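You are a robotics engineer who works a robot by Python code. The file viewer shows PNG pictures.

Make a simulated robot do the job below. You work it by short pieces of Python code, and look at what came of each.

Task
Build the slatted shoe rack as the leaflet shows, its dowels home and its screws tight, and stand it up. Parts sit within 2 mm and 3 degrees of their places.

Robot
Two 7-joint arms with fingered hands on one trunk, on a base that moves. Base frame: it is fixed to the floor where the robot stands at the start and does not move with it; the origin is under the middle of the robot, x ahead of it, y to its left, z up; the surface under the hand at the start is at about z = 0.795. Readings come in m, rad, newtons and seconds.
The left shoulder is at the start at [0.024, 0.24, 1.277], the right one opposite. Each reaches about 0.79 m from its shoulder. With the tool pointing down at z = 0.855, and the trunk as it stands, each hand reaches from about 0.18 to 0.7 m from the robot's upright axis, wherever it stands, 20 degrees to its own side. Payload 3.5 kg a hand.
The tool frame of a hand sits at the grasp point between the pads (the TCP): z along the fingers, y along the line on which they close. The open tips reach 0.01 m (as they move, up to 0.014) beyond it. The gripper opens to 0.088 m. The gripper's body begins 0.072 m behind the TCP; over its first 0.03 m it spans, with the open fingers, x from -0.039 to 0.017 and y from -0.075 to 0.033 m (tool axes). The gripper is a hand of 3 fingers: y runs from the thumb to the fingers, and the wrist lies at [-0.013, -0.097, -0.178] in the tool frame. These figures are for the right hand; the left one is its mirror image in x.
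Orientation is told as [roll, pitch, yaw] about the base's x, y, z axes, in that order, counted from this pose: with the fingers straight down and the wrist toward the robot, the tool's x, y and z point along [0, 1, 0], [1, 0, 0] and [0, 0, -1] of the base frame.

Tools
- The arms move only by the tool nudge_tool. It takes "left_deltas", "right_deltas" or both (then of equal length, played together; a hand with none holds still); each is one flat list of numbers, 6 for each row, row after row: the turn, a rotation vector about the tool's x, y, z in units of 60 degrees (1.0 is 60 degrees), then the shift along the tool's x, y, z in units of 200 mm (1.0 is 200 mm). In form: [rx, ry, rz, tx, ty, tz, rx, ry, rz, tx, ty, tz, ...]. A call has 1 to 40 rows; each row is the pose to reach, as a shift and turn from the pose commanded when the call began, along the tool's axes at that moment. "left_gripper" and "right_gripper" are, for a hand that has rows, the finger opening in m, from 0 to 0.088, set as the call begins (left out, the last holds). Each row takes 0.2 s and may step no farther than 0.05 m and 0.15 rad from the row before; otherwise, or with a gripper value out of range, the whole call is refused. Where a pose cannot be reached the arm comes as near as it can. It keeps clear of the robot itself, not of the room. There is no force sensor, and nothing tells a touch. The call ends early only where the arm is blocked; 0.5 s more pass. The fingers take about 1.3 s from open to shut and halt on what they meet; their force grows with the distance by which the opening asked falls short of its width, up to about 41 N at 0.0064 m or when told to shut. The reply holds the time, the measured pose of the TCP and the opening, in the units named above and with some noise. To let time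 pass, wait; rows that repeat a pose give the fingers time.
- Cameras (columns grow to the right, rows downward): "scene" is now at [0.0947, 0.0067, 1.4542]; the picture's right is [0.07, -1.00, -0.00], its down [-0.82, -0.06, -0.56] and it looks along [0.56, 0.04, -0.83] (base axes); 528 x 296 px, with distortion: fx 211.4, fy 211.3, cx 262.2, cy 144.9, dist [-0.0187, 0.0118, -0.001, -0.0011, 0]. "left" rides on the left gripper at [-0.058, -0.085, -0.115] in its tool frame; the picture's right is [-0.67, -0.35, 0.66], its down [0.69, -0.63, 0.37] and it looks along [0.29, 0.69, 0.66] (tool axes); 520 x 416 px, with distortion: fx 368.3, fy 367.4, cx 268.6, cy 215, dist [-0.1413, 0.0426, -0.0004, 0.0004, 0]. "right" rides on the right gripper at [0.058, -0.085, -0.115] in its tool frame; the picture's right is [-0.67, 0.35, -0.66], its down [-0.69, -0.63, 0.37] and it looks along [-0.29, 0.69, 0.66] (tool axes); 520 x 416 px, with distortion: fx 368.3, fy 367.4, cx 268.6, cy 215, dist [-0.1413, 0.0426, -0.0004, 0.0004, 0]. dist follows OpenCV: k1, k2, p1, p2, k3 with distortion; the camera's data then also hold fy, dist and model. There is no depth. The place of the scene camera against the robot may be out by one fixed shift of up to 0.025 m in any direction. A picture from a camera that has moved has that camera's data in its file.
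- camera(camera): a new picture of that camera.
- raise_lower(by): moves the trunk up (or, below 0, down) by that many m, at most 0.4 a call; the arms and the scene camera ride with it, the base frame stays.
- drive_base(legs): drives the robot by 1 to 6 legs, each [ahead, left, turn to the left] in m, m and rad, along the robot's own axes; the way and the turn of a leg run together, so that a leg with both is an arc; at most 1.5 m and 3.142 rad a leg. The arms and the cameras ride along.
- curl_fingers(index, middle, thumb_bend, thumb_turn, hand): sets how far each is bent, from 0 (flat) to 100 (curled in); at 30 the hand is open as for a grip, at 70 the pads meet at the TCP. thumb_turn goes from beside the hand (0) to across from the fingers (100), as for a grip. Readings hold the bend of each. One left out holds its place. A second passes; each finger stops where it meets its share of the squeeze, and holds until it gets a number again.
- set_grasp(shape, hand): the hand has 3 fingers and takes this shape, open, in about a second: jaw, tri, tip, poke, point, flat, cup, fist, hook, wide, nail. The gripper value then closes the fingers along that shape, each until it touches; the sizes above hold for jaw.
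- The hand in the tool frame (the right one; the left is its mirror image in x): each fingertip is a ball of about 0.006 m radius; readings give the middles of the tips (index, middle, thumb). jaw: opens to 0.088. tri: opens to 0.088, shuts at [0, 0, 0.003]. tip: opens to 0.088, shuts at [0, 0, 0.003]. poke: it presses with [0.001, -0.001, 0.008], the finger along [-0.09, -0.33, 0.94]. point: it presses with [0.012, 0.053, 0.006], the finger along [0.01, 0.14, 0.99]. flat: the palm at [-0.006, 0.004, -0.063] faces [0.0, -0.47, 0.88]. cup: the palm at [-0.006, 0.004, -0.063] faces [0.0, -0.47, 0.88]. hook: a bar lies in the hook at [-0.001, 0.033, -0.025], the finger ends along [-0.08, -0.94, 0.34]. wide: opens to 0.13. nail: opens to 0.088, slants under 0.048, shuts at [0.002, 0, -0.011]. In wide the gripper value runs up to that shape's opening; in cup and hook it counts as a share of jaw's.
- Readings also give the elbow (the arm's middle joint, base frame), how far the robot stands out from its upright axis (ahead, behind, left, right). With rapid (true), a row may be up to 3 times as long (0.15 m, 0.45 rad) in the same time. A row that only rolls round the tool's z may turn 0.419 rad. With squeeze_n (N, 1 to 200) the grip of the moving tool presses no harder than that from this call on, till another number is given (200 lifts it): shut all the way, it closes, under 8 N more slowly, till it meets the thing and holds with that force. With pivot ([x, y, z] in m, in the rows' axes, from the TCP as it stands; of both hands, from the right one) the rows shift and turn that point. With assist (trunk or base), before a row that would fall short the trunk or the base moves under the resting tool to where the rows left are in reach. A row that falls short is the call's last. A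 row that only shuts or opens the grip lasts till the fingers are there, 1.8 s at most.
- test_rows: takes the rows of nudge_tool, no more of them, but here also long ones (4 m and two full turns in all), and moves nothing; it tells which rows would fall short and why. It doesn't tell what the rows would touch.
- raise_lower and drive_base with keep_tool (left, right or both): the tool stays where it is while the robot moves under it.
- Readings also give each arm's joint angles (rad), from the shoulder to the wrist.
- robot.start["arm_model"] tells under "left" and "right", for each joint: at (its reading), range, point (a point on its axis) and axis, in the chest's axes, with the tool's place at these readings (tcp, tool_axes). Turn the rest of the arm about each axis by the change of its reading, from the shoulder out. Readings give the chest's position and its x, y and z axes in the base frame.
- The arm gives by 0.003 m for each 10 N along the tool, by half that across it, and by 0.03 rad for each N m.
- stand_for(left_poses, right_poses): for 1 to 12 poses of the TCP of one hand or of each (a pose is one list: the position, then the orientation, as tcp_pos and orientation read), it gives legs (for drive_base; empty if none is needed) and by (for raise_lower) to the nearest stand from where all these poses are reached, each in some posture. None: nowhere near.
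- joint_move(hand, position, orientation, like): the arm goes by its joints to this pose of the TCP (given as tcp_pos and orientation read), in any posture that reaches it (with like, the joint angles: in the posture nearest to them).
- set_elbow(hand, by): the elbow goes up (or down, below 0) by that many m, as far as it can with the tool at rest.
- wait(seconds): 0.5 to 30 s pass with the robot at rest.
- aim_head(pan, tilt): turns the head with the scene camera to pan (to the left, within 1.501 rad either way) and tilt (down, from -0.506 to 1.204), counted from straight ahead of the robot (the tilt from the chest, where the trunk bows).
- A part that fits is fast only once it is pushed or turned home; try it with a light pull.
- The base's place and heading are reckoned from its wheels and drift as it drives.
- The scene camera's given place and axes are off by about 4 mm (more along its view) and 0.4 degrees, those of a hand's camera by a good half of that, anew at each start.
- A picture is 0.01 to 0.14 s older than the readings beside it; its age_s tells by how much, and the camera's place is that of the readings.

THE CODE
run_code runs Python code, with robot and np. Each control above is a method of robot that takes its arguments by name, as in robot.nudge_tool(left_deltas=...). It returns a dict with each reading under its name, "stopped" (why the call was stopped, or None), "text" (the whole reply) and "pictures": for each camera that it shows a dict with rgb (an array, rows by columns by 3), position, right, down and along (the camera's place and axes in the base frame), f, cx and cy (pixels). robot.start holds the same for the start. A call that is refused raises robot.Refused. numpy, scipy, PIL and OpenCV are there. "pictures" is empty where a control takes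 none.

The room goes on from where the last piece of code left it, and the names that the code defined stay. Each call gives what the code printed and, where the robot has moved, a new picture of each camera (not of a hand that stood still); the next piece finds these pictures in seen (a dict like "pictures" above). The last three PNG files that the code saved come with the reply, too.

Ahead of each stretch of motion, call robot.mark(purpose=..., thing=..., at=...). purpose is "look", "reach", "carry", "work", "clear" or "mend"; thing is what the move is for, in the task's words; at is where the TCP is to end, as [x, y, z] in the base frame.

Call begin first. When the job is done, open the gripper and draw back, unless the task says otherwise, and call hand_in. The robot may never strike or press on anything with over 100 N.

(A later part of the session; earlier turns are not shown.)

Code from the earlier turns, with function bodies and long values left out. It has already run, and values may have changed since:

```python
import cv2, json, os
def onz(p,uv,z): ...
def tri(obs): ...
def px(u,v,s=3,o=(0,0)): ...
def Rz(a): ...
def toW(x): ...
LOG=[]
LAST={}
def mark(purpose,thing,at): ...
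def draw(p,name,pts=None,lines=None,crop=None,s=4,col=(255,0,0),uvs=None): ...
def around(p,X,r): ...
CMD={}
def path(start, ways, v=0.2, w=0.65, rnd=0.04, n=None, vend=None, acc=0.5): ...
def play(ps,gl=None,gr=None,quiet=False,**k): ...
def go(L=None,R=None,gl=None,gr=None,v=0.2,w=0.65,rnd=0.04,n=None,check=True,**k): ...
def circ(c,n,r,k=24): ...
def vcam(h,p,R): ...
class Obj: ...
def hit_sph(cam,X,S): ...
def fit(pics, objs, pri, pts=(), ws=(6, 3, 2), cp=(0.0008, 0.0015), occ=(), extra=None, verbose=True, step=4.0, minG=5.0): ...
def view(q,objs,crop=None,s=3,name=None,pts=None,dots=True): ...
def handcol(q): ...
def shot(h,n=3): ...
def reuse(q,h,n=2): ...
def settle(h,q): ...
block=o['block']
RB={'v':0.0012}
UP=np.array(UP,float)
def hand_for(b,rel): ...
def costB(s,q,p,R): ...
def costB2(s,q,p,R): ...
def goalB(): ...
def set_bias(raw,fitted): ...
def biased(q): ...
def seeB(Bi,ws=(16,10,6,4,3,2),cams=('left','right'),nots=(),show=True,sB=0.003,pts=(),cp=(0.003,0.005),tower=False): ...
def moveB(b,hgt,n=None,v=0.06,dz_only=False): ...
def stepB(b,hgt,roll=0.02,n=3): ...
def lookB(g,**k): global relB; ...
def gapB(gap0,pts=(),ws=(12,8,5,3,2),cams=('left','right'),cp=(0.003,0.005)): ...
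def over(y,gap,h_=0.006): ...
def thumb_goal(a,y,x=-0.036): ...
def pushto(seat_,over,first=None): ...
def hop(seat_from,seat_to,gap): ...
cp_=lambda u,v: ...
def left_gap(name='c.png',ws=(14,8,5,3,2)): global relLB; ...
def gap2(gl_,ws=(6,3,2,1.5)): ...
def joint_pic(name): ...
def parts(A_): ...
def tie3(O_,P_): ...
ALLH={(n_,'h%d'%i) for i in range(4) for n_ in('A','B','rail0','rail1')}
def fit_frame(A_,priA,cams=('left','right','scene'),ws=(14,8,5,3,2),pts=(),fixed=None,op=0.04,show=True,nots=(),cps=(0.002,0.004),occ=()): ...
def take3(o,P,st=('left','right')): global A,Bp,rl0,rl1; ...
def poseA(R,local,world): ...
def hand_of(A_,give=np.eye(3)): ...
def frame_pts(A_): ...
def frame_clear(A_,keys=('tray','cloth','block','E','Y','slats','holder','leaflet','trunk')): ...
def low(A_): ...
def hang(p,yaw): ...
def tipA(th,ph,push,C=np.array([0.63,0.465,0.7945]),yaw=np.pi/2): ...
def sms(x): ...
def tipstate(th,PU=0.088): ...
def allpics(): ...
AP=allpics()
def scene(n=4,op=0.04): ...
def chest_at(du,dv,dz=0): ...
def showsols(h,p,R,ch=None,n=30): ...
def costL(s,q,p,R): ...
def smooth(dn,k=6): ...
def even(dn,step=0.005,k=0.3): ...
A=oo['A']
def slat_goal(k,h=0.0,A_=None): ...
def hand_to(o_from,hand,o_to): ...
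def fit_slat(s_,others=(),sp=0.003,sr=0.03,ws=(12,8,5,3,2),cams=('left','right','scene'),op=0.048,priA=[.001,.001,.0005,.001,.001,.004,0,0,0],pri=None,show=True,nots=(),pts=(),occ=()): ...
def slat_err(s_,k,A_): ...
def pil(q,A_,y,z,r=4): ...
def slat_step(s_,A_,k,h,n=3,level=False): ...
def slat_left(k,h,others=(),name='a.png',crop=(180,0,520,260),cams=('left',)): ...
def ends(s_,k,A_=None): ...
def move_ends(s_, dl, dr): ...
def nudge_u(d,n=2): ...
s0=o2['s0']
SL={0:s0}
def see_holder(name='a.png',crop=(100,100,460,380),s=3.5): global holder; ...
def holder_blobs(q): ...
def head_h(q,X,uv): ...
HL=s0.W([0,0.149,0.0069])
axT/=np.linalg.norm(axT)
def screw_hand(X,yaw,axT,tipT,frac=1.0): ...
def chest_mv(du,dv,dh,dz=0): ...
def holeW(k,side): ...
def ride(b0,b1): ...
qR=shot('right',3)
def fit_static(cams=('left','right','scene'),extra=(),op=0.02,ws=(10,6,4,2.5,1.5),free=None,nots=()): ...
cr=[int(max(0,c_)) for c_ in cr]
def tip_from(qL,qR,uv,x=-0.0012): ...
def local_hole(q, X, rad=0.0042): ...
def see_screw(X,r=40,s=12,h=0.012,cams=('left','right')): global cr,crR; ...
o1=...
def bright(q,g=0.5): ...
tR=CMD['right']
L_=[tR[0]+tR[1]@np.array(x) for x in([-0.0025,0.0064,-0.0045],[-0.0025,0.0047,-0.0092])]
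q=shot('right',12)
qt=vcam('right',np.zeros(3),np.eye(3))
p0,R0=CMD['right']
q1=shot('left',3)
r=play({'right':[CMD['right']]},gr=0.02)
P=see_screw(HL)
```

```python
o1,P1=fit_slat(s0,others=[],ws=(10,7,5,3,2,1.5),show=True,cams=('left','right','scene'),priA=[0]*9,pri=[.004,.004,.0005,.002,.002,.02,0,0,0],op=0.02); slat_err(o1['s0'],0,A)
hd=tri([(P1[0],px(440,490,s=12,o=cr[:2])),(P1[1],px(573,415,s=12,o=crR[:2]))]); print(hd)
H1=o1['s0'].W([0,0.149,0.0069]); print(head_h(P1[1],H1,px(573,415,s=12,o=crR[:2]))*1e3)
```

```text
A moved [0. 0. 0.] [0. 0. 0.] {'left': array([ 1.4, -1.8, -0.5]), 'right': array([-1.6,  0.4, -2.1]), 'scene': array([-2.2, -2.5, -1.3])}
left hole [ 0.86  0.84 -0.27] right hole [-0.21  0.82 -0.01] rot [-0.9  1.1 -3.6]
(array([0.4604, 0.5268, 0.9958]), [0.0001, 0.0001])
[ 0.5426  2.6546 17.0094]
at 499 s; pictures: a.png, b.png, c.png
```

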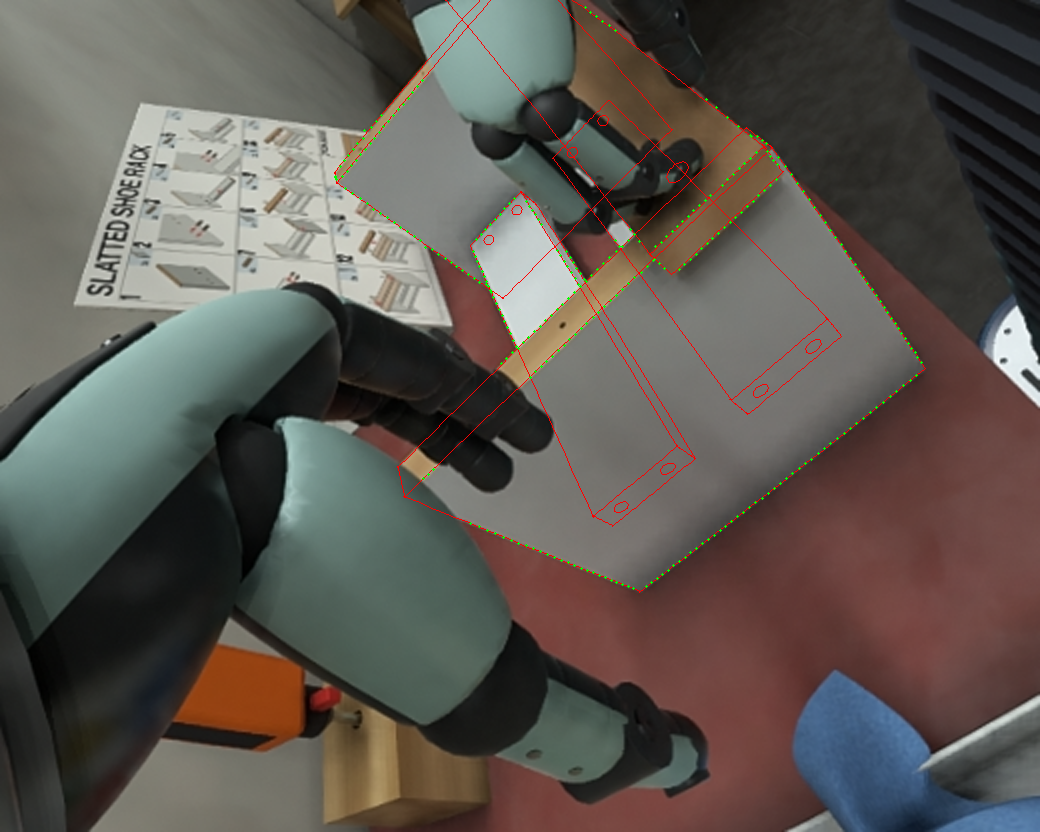

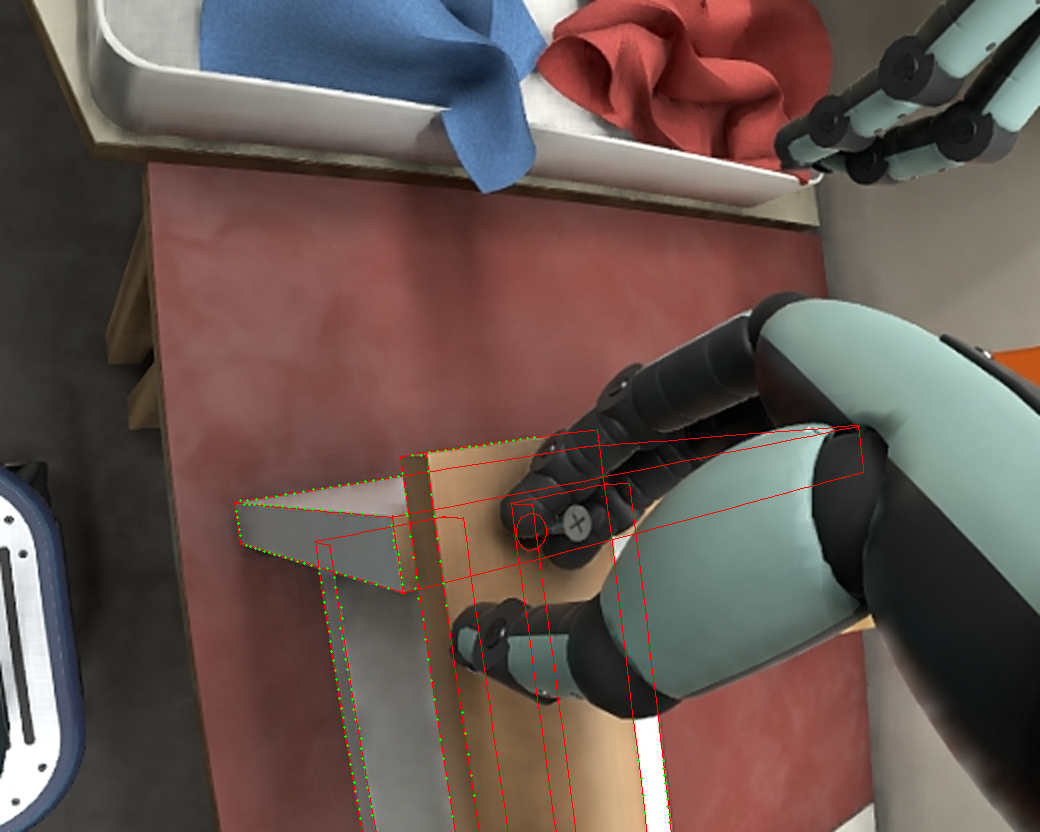

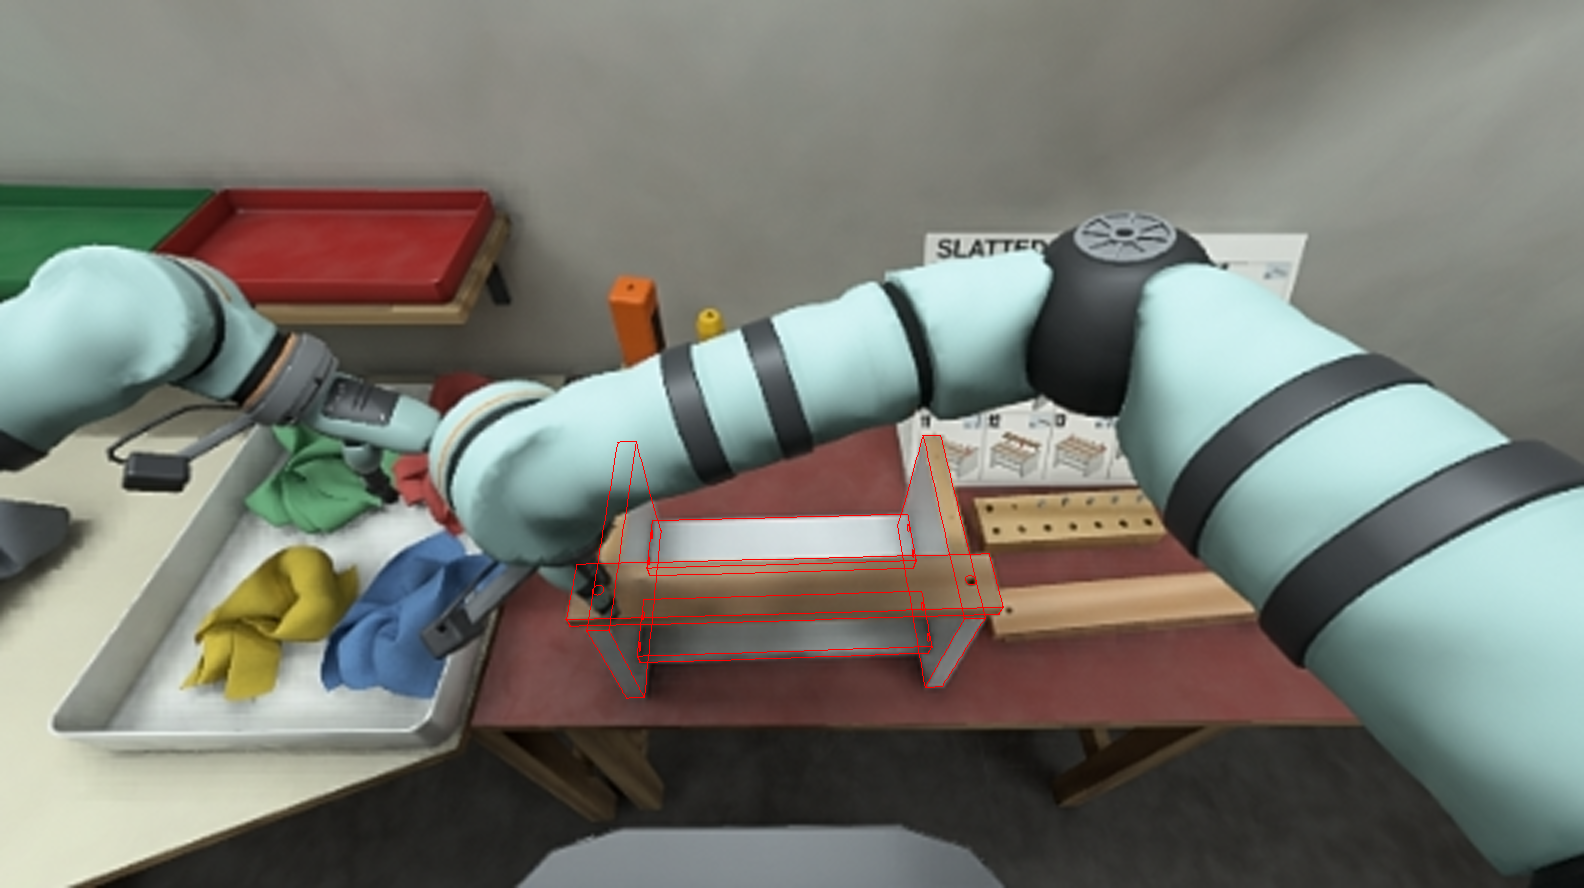

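```python
settle('right',P1[1]); p0,R0=CMD['right']; yh=R0[:,1]*[1,1,0]; yh/=np.linalg.norm(yh); xh=np.cross(UP,yh)
print(((hd[0]-p0)@R0*1e3).round(1))
w=[(p0+[0,0,0.004],R0),(p0+yh*0.008+[0,0,0.005],R0)]
play({'right':path(CMD['right'],w[:1],n=2)+path(w[0],w[1:],n=4)}); print(LAST['right_fingertips'])
o1,P1=fit_slat(o1['s0'],others=[],ws=(6,4,3,2,1.5),show=False,cams=('left','right','scene'),priA=[0]*9,pri=[.004,.004,.0005,.002,.002,.02,0,0,0],op=0.02); slat_err(o1['s0'],0,A)
def crops(P,X,r=40,s=12,h=0.012,g=0.7):
    global cr,crR
    cr=[int(max(0,c_)) for c_ in around(P[0],X+[0,0,h],r)]; draw(bright(P[0],g),'a.png',crop=cr,s=s,pts=[X,X+[0,0,0.01],X+[0,0,0.02]])
    if len(P)>1: crR=[int(max(0,c_)) for c_ in around(P[1],X+[0,0,h],r)]; draw(bright(P[1],g),'b.png',crop=crR,s=s,pts=[X,X+[0,0,0.01],X+[0,0,0.02]])
crops(P1,holeW(0,'L'))
```

```text
right true-cmd mm [ 1.   0.5 -0.2] mrad [0.8 4.9 0.3]
[-2.2 11.6 -8.5]
right n 6 at [0.4565 0.5252 0.9977] err mm [1.4 1.1 1.2] rot [-0.002  0.007 -0.002] grip 0.0203 q [ 1.54  0.13 -1.49  1.63  1.6  -1.58  1.61]
["right joints allow a turn about the tool's z of: [0.873, -1.92]"]
[[0.005, 0.0188, 0.004], [-0.0089, 0.0165, 0.0026], [-0.0001, -0.0168, 0.0025]]
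A moved [0. 0. 0.] [0. 0. 0.] {'left': array([ 1.4, -1.8, -0.6]), 'right': array([-1. , -0.8, -1.4]), 'scene': array([-1.1, -2.5, -0.6])}
left hole [ 1.04  0.86 -0.2 ] right hole [-0.22  0.83  0.26] rot [-1.6  0.7 -4.2]
at 501 s; pictures: scene, right, a.png, b.png
```

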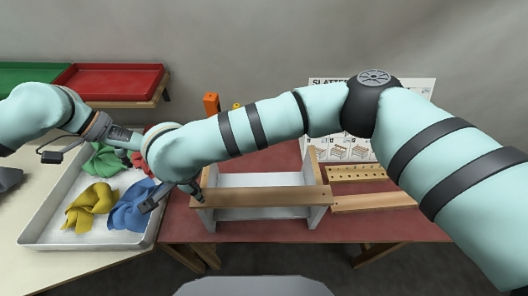

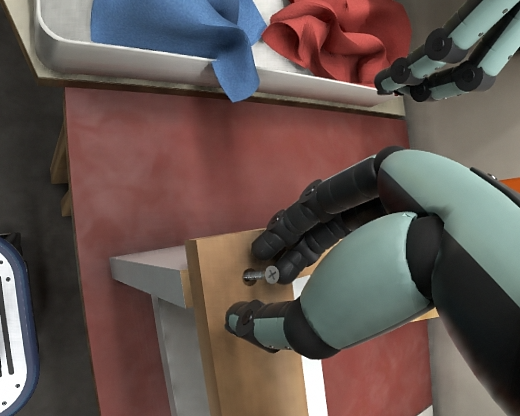

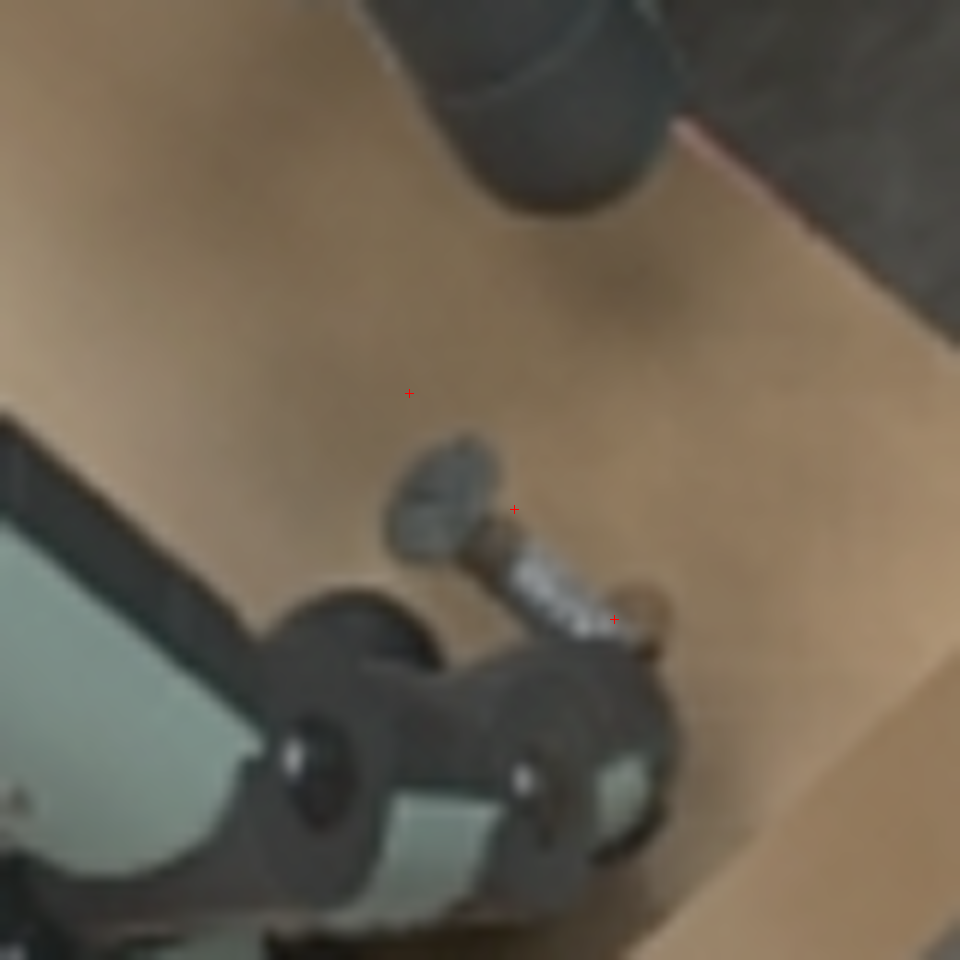

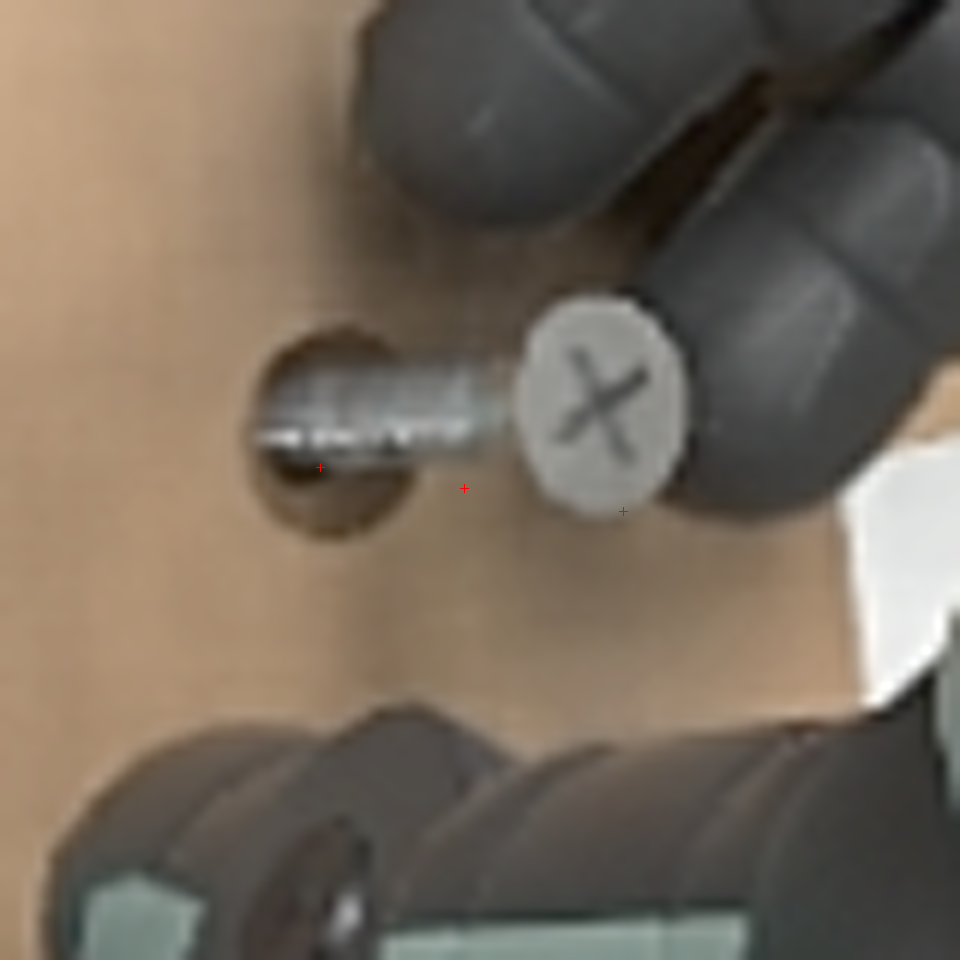

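```python
s0=o1['s0']; SL[0]=s0; settle('right',P1[1])
hd0=tri([(P1[0],px(440,497,s=12,o=cr[:2])),(P1[1],px(601,406,s=12,o=crR[:2]))]); print(hd0,(hd0[0]-holeW(0,'L'))*1e3)
last=None
for r_ in LOG:
    if r_.get('clock',999)<60 and 'right_shape' in r_:
        k=(r_['right_shape'],round(r_['right_grip_width'],3))
        if k!=last: print(r_['clock'],r_['right_shape'],r_['right_grip_width'],r_['right_bend'],r_['right_fingertips'],toW(r_['right_tcp_pos']).round(4))
        last=k
```

```text
right true-cmd mm [ 0.6 -0.6 -0.7] mrad [ 1.   4.3 -1.4]
(array([0.4614, 0.5262, 0.9952]), [0.0001, 0.0001]) [ 2.4083  2.9804 15.8942]
0.0 jaw 0.0874 [30.0, 30.0, 30.0, 97.0] [[0.0049, 0.0487, 0.0021], [-0.0094, 0.0497, 0.004], [-0.0001, -0.0498, 0.0011]] [ 0.4471 -0.0744  1.0347]
7.3 jaw 0.0183 [61.0, 61.0, 62.0, 100.0] [[0.0048, 0.0149, 0.0036], [-0.0089, 0.0162, 0.0045], [0.0001, -0.0162, 0.0031]] [0.5972 0.1217 0.8627]
14.2 jaw 0.0 [74.0, 72.0, 77.0, 100.0] [[0.004, -0.0051, -0.0014], [-0.0104, 0.0015, 0.0011], [-0.0009, 0.0062, -0.0029]] [0.5932 0.1331 0.835 ]
19.0 tip 0.0791 [34.0, 93.0, 33.0, 99.0] [[0.0024, 0.044, 0.004], [-0.0067, -0.0039, -0.0391], [-0.0009, -0.0407, 0.0036]] [0.6061 0.1377 0.8621]
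20.8 tip 0.0189 [61.0, 93.0, 61.0, 100.0] [[0.0002, 0.0144, 0.0046], [-0.0067, -0.0026, -0.0402], [0.0003, -0.0172, 0.0031]] [0.6061 0.1377 0.8621]
24.2 tip 0.0014 [69.0, 95.0, 68.0, 100.0] [[0.0057, 0.0049, 0.0043], [-0.0066, -0.0032, -0.0427], [-0.0008, -0.0088, 0.0016]] [0.6086 0.1335 0.8343]
29.0 tip 0.0186 [60.0, 93.0, 61.0, 100.0] [[-0.0002, 0.0156, 0.0045], [-0.0078, -0.0037, -0.0402], [0.0005, -0.0169, 0.0029]] [0.6085 0.1338 0.8344]
32.9 tip 0.0 [68.0, 95.0, 67.0, 100.0] [[0.0022, 0.0024, 0.0034], [-0.007, -0.0028, -0.0433], [-0.0003, -0.0123, 0.0032]] [0.6042 0.1411 0.8335]
50.3 tip 0.0178 [60.0, 93.0, 63.0, 100.0] [[0.0, 0.0158, 0.0034], [-0.0069, -0.0031, -0.0398], [-0.0004, -0.0171, 0.0035]] [0.6039 0.1409 0.8335]
52.6 nail 0.0831 [33.0, 93.0, 33.0, 98.0] [[0.0006, 0.045, 0.0039], [-0.0069, -0.0031, -0.0398], [0.0002, -0.0487, 0.0018]] [0.6033 0.1412 0.8639]
56.1 nail 0.0179 [72.0, 93.0, 50.0, 100.0] [[0.0015, 0.0148, -0.0098], [-0.0069, -0.0031, -0.0398], [0.0016, -0.0162, -0.0122]] [0.6032 0.1404 0.8638]
57.0 jaw 0.0767 [33.0, 36.0, 36.0, 98.0] [[0.0038, 0.0481, 0.0036], [-0.0099, 0.0433, 0.0045], [0.0015, -0.0483, 0.002]] [0.6033 0.1405 0.8637]
59.0 jaw 0.0175 [66.0, 64.0, 61.0, 100.0] [[0.0054, 0.0109, 0.001], [-0.0086, 0.0141, 0.0028], [0.0002, -0.0138, 0.0022]] [0.6032 0.1405 0.8637]
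at 501 s; pictures: none, as the robot has not moved
```

```python
qL=reuse(P1[0],'left',8); qS=P1[2]
draw(bright(qL,0.8),'a.png',crop=(70,310,260,416),s=7); draw(qS,'b.png',crop=(190,80,260,135),s=14)
draw(qR,'c.png',crop=(400,110,520,200),s=9)
print(block,block.skip)
```

```text
block p [0.7879 0.4991 0.8308] z-axis [0. 0. 1.] x-axis [ 0.987  -0.1609  0.    ] dim [ 69.1 193.3  64.7] {'-0-', '0+-', '+0-', '0--'}
at 501 s; pictures: a.png, b.png, c.png
```

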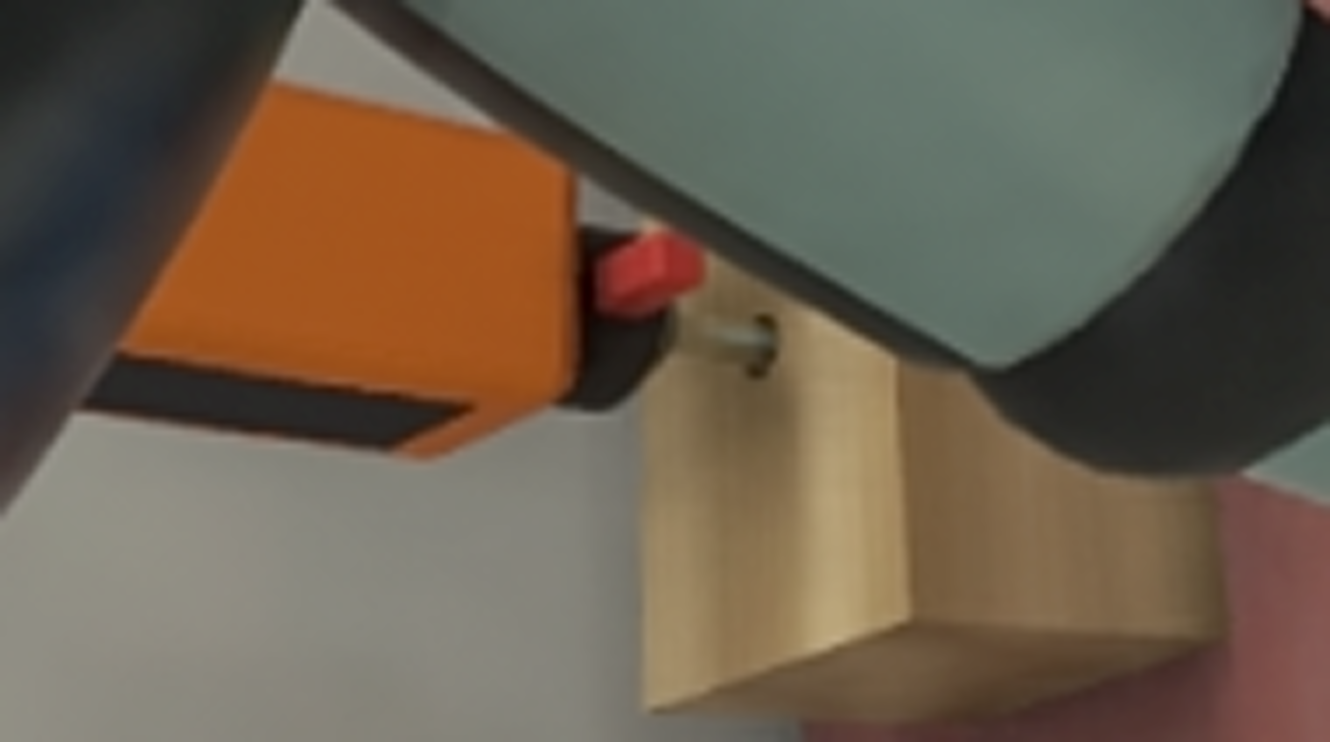

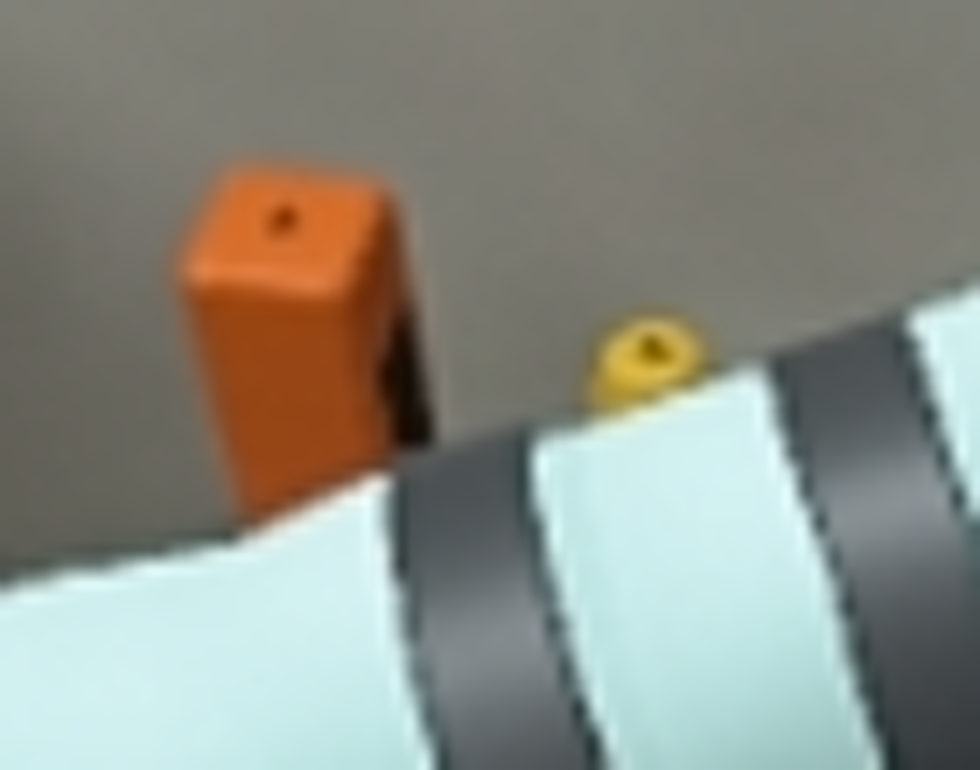

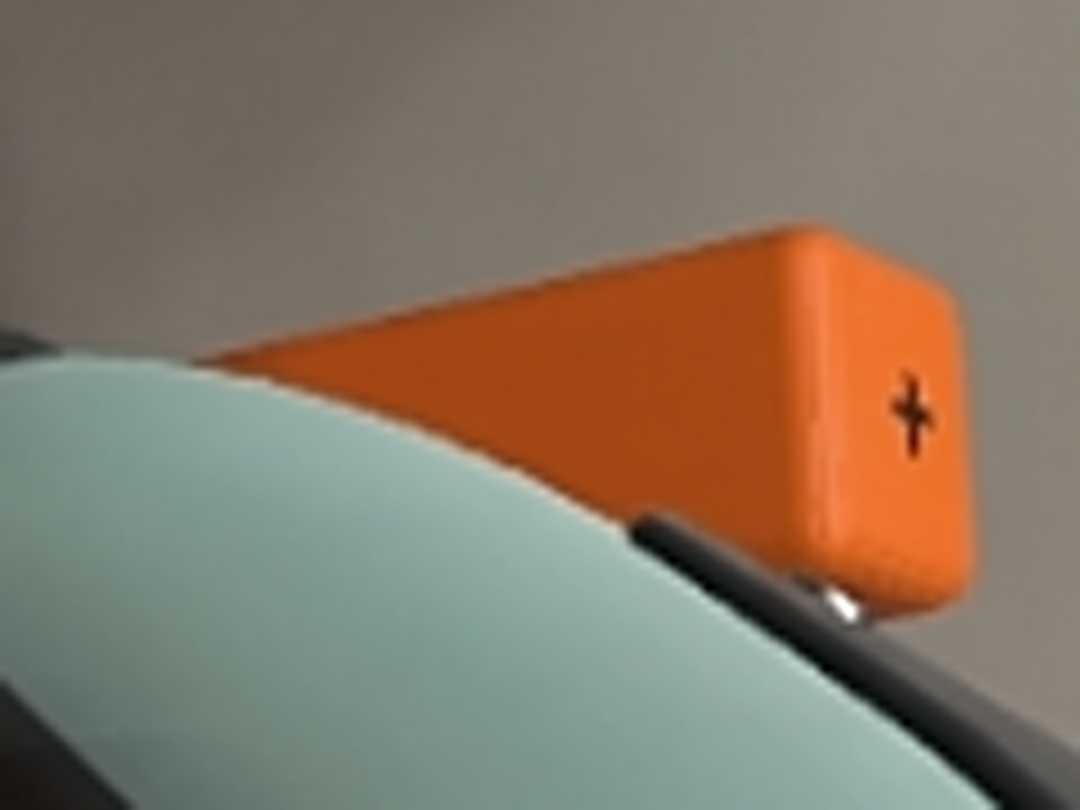

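```python
RBN={'E':0.004}; Obj.rb=property(lambda s: RBN.get(s.name,RB['v']))
E=Obj('E',[0.801,0.544,0.961],Rz(-0.16),[0.042,0.042,0.11])
pics=[]
for q in (qL,qR,qS,AP[54][1],AP[56][1]):
    k=dict(q); k['cp']=(0.001,0.002); k['not']=set(ALLH)
    if 'mask' not in k and 'S' not in k:
        hc=handcol(k); k['mask']=(lambda o,tag,X,uv,hc=hc: hc[np.clip(uv[:,1].round().astype(int),0,415),np.clip(uv[:,0].round().astype(int),0,519)])
    pics.append(k)
for k in pics[3:]: k['cp']=(0.003,0.006)
oE,PE=fit(pics[:3],[E,block],{'E':[.005,.005,.005,.02,.02,.1,.005,.005,.01],'block':[.003,.003,.002,0,0,.02,.003,.003,0]},ws=(8,5,3,2),minG=4,step=2.5)
view(PE[0],oE,crop=(70,310,260,416),s=7,name='a.png'); view(PE[1],oE,crop=(320,110,520,220),s=6,name='b.png'); view(PE[2],oE,crop=(190,80,260,135),s=14,name='c.png')
```

```text
n 173 rms px 0.19
  E p [0.7974 0.5416 0.9609] z-axis [-0.0269 -0.0006  0.9996] x-axis [ 0.9936 -0.1099  0.0267] dim [ 45.1  40.9 109.9] | d [ -3.6  -2.4  -0.1  -0.1 -27.   49.9] sd [ 3.8  1.2  3.7  5.8 14.7 20.6  1.4  1.1  7.4]
  block p [0.785  0.4975 0.8319] z-axis [0. 0. 1.] x-axis [ 0.9867 -0.1624  0.    ] dim [ 71.1 192.3  64.7] | d [-2.9 -1.6  1.1  0.   0.  -1.5] sd [1.9 1.5 1.4 0.  0.  6.6 1.9 2.7 0. ]
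  cam left [ 0.5  0.8 -0.3 -1.5  0.7 -0.8]
  cam right [ 0.1  0.7  0.3 -1.5 -0.2  0.5]
  cam scene [-0.1 -0.4 -0.2  1.4 -0.4  0.2]
at 501 s; pictures: a.png, b.png, c.png
```

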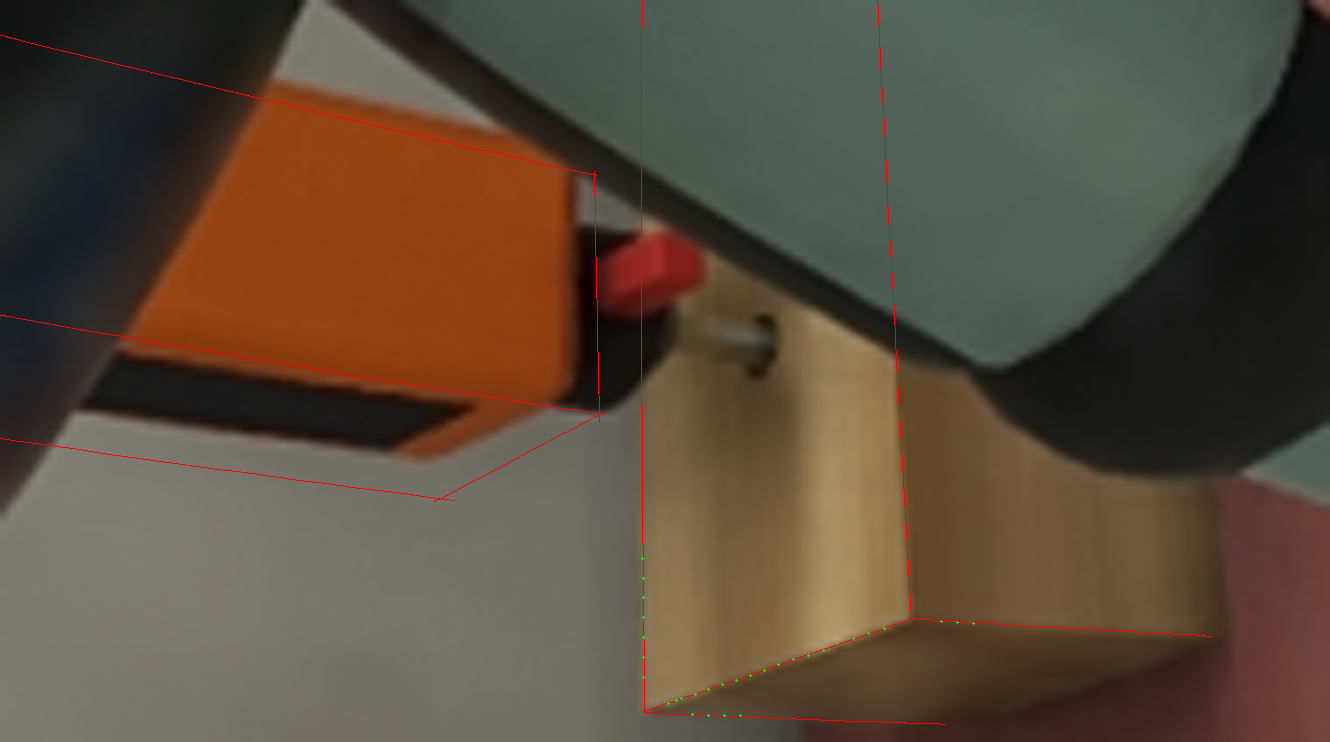

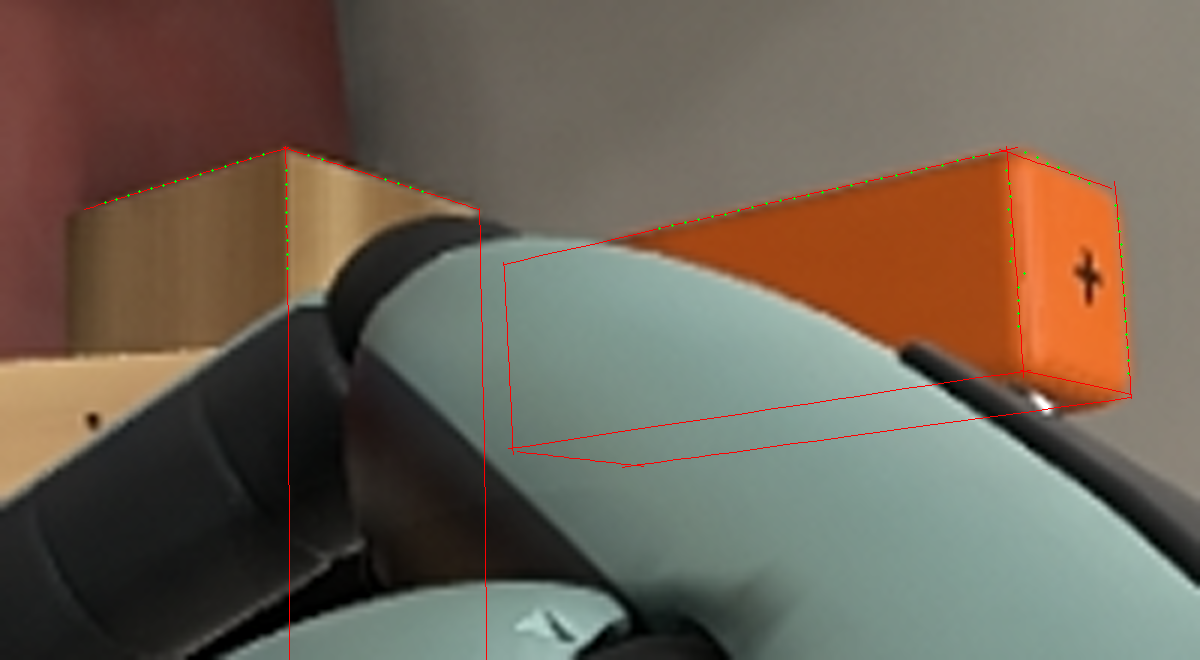

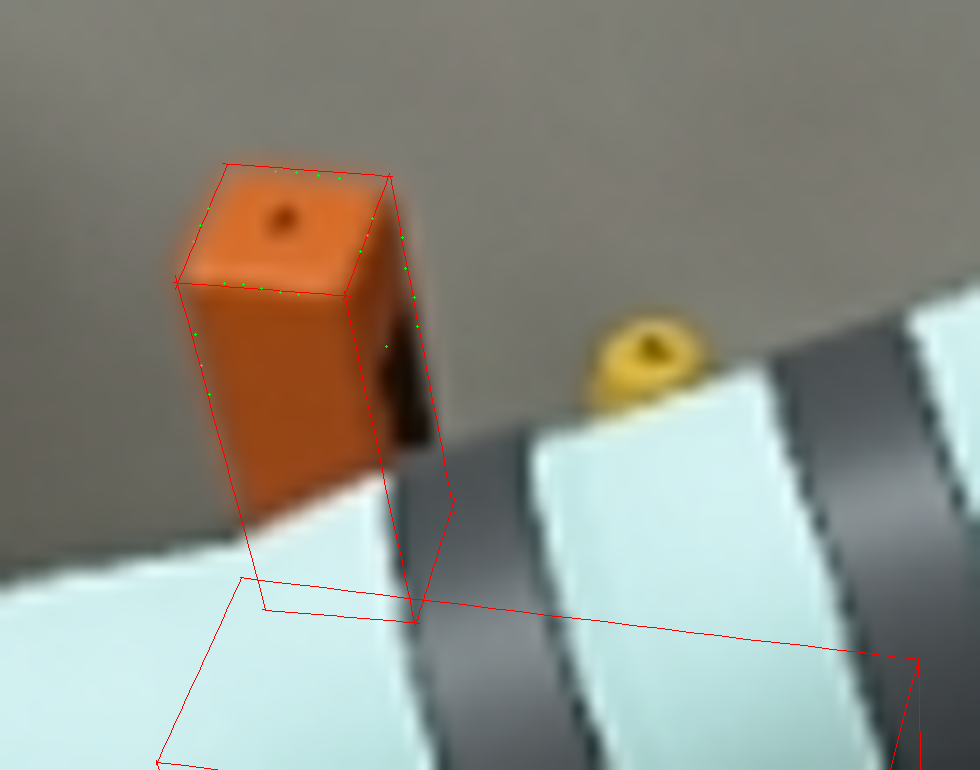

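```python
def orange(q):
    c=q['rgb'].astype(int); return (c[...,0]>1.55*c[...,1])&(c[...,0]>70)&(c[...,2]<0.72*c[...,1])&(c[...,1]>0.27*c[...,0])
def emask(q,dl=7):
    k=dict(q); old=q.get('mask'); S=k.pop('S',None); og=cv2.dilate(orange(q).astype(np.uint8),np.ones((dl,dl)))>0
    c=q['rgb'].astype(int); teal=cv2.dilate(((c[...,1]>c[...,0]+12)&(c[...,2]>c[...,0]+6)).astype(np.uint8),np.ones((7,7)))>0; H_,W_=og.shape; cam=q['position']
    def m(o,tag,X,uv):
        u=np.clip(uv[:,0].round().astype(int),0,W_-1); v=np.clip(uv[:,1].round().astype(int),0,H_-1)
        if o.name=='E': return ~og[v,u]|teal[v,u]
        out=np.zeros(len(X),bool)
        if old: out|=old(o,tag,X,uv)
        if S is not None: out|=hit_sph(cam,X,S)
        return out
    k['mask']=m; return k
pe=[emask(k) for k in pics]
E=oE['E']; E.p=E.p+[0,-0.001,0.002]; E.dim[2]=0.105
oE,PE=fit(pe,[E,oE['block']],{'E':[.005,.005,.005,.02,.02,.1,.005,.005,.01],'block':[.003,.003,.002,0,0,.02,.003,.003,0]},ws=(8,5,3,2),minG=4,step=2.5)
view(PE[0],oE,crop=(70,310,260,416),s=7,name='a.png'); view(PE[1],oE,crop=(320,110,520,220),s=6,name='b.png'); view(PE[4],oE,crop=around(PE[4],E.p,70),s=6,name='c.png')
E=oE['E']; print(E.W([0,0,E.dim[2]/2]),E.W([0,0,-E.dim[2]/2]))
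hb=onz(PE[0],px(763,347,s=7,o=(70,310)),oE['block'].p[2]+oE['block'].dim[2]/2); print(hb,((np.ravel(hb)-E.p)@E.R*1e3).round(1))
```

```text
n 551 rms px 0.33
  E p [0.7939 0.5407 0.9633] z-axis [-0.0294 -0.0012  0.9996] x-axis [ 0.9941 -0.104   0.0291] dim [ 34.5  46.2 107.7] | d [-3.4  0.2  0.5  0.5 -2.5  5.9] sd [1.4 0.8 1.  3.1 6.8 7.4 0.5 0.2 0.8]
  block p [0.7833 0.4969 0.8331] z-axis [0. 0. 1.] x-axis [ 0.9865 -0.1639  0.    ] dim [ 70.8 194.8  64.7] | d [-1.7 -0.6  1.3  0.   0.  -1.5] sd [1.5 0.9 1.3 0.  0.  4.3 0.7 0.9 0. ]
  cam left [-0.3  1.   0.3 -2.5  0.1 -0.7]
  cam right [ 0.2  0.2 -0.2 -0.9 -0.3 -0.2]
  cam scene [ 0.1  0.2 -0.  -0.7  0.3  0. ]
  cam L1 [ 0.3  1.9 -3.6  5.5  3.2 -2.4]
  cam right [-1.5  0.8  1.6 -3.4  4.6 -3.1]
[0.7924 0.5407 1.0171] [0.7955 0.5408 0.9095]
[[0.7911 0.5416 0.8655]] [ -5.8   0.1 -97.7]
at 501 s; pictures: a.png, b.png, c.png
```

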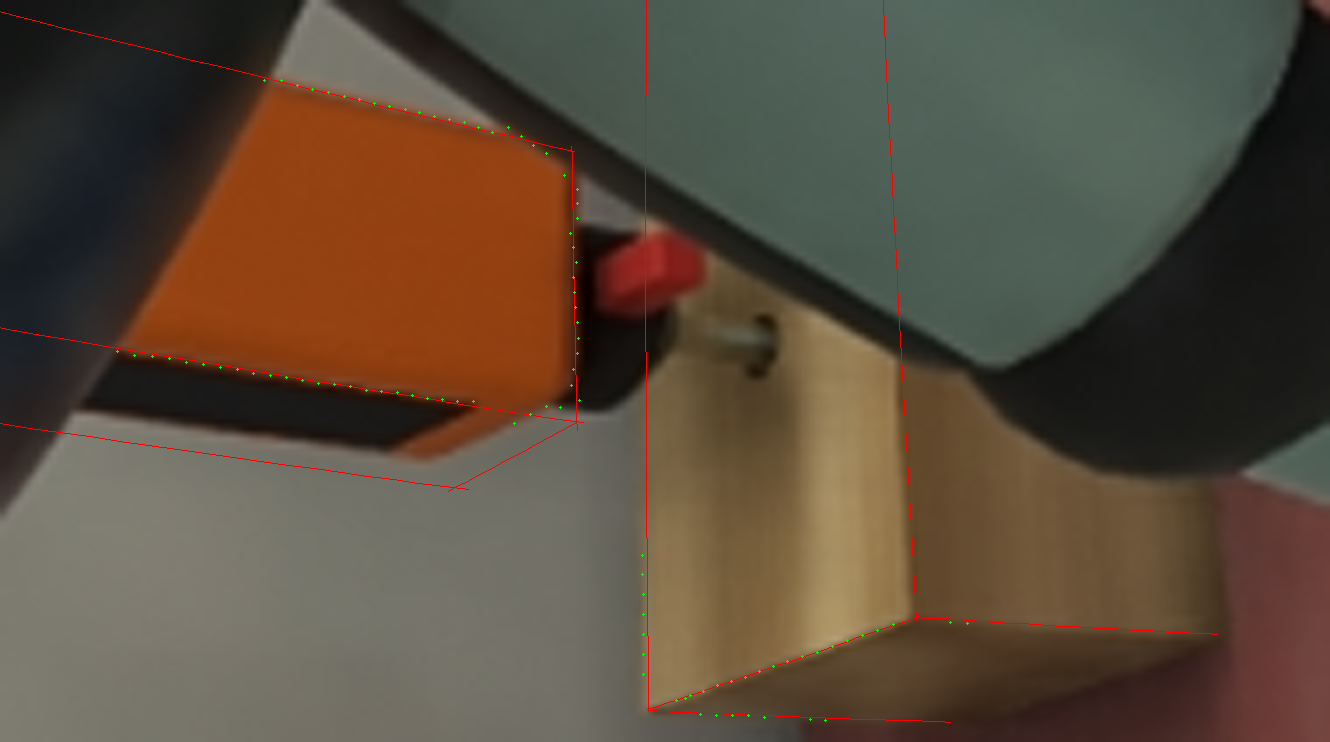

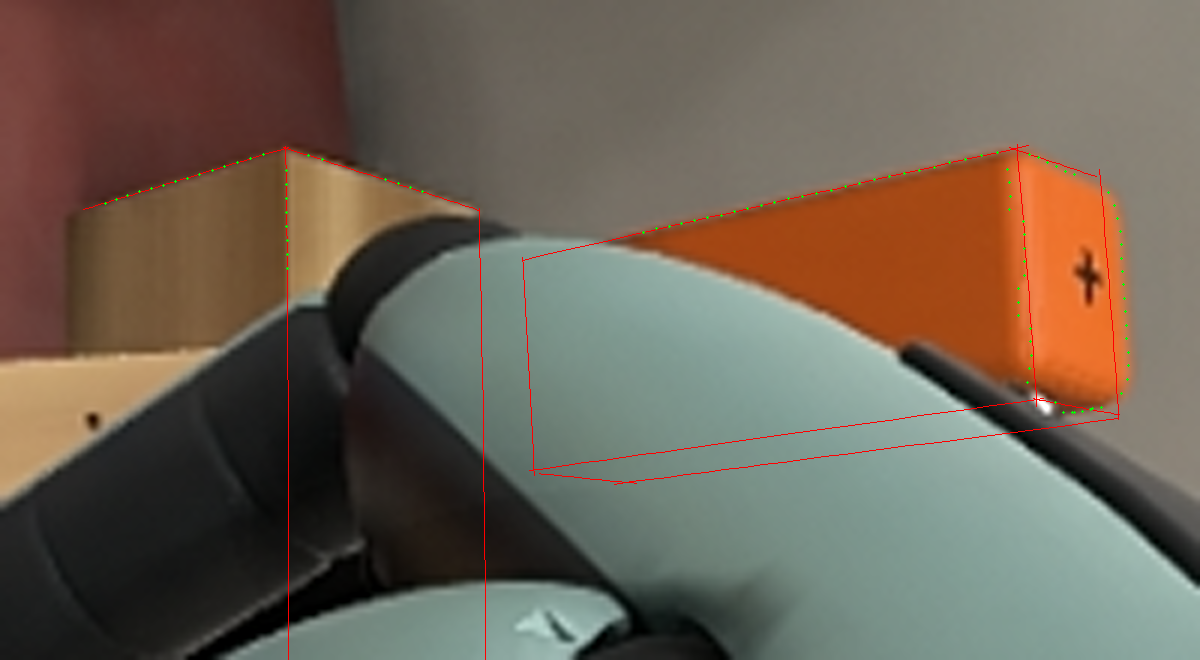

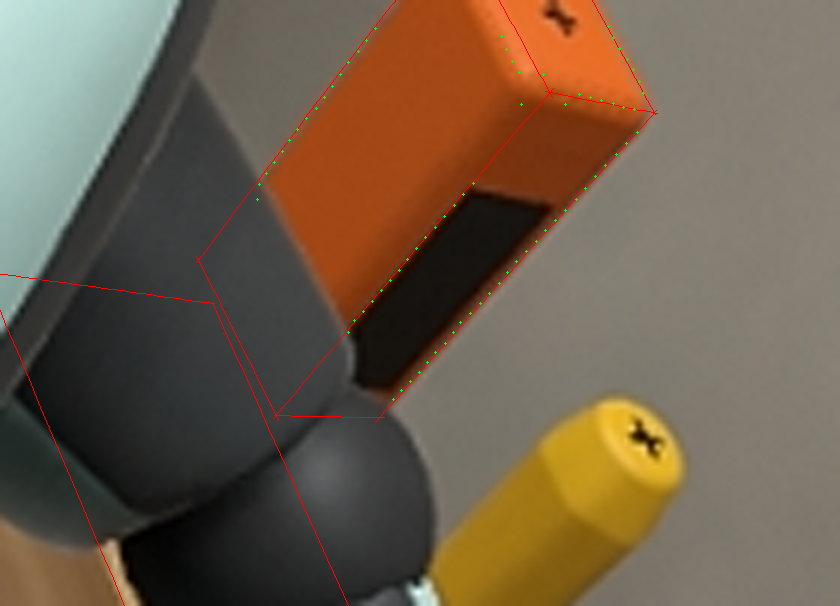

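```python
def emask(q,dl=9):
    k=dict(q); old=q.get('mask'); S=k.pop('S',None); og=cv2.dilate(orange(q).astype(np.uint8),np.ones((dl,dl)))>0
    c=q['rgb'].astype(int); teal=cv2.dilate(((c[...,1]>c[...,0]+12)&(c[...,2]>c[...,0]+6)).astype(np.uint8),np.ones((7,7)))>0; H_,W_=og.shape; cam=q['position']
    def m(o,tag,X,uv):
        u=np.clip(uv[:,0].round().astype(int),0,W_-1); v=np.clip(uv[:,1].round().astype(int),0,H_-1)
        if o.name=='E':
            loc=np.abs((X-o.p)@o.R); ax_=tag.index('0') if '0' in tag else 2
            return ~og[v,u]|teal[v,u]|tag.endswith('i')|(loc[:,ax_]>o.dim[ax_]/2-0.006)
        out=np.zeros(len(X),bool)
        if old: out|=old(o,tag,X,uv)
        if S is not None: out|=hit_sph(cam,X,S)
        return out
    k['mask']=m; return k
RBN['E']=0.006
pe=[emask(k) for k in pics]
E=Obj('E',[0.798,0.540,0.963],Rz(-0.16),[0.044,0.042,0.11]); etop=lambda O:O['E'].W([0,0,O['E'].dim[2]/2])
cr4=[int(max(0,c_)) for c_ in around(PE[4],oE['E'].p,70)]
pts=[(1,etop,px(912,413,s=9,o=(400,110))),(2,etop,px(283,220,s=14,o=(190,80))),(4,etop,px(560,17,s=6,o=cr4[:2]))]
oE,PE=fit(pe,[E,oE['block']],{'E':[.005,.005,.005,.02,.02,.1,.005,.005,.01],'block':[.003,.003,.002,0,0,.02,.003,.003,0]},ws=(8,5,3,2),minG=4,step=2.5,pts=pts)
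view(PE[0],oE,crop=(70,310,260,416),s=7,name='a.png'); view(PE[1],oE,crop=(320,110,520,220),s=6,name='b.png'); view(PE[4],oE,crop=around(PE[4],E.p,70),s=6,name='c.png')
E=oE['E']; print(E.W([0,0,E.dim[2]/2]),E.W([0,0,-E.dim[2]/2]))
hb=onz(PE[0],px(763,347,s=7,o=(70,310)),oE['block'].p[2]+oE['block'].dim[2]/2); print(hb,((np.ravel(hb)-E.p)@E.R*1e3).round(1))
```

```text
n 428 rms px 0.16
  E p [0.7904 0.5404 0.9664] z-axis [-0.0037  0.0016  1.    ] x-axis [ 0.9869 -0.1612  0.0039] dim [ 41.4  41.6 108. ] | d [-7.6  0.4  3.4 -1.6 -3.7 -1.9] sd [1.4 0.8 1.  3.5 8.4 9.9 0.5 0.3 0.6]
  block p [0.7842 0.498  0.8329] z-axis [0. 0. 1.] x-axis [ 0.9868 -0.1622  0.    ] dim [ 69.9 191.2  64.7] | d [ 0.9  1.  -0.2  0.   0.   1.7] sd [1.5 0.9 1.3 0.  0.  4.3 0.6 0.9 0. ]
  cam left [ 0.3  0.6 -0.1 -0.9  0.5 -0.9]
  cam right [ 0.2  0.9 -0.1 -1.1  0.4  1.1]
  cam scene [-0.2 -0.1 -0.1  0.4 -0.5 -0.1]
  cam L1 [-0.4  0.5 -0.5  1.3 -0.5 -0.9]
  cam right [ 0.3  0.3  0.3 -0.1  0.7  0.1]
[0.7902 0.5404 1.0205] [0.7906 0.5403 0.9124]
[[0.79   0.5411 0.8653]] [  -0.9    0.7 -101.2]
at 501 s; pictures: a.png, b.png, c.png
```

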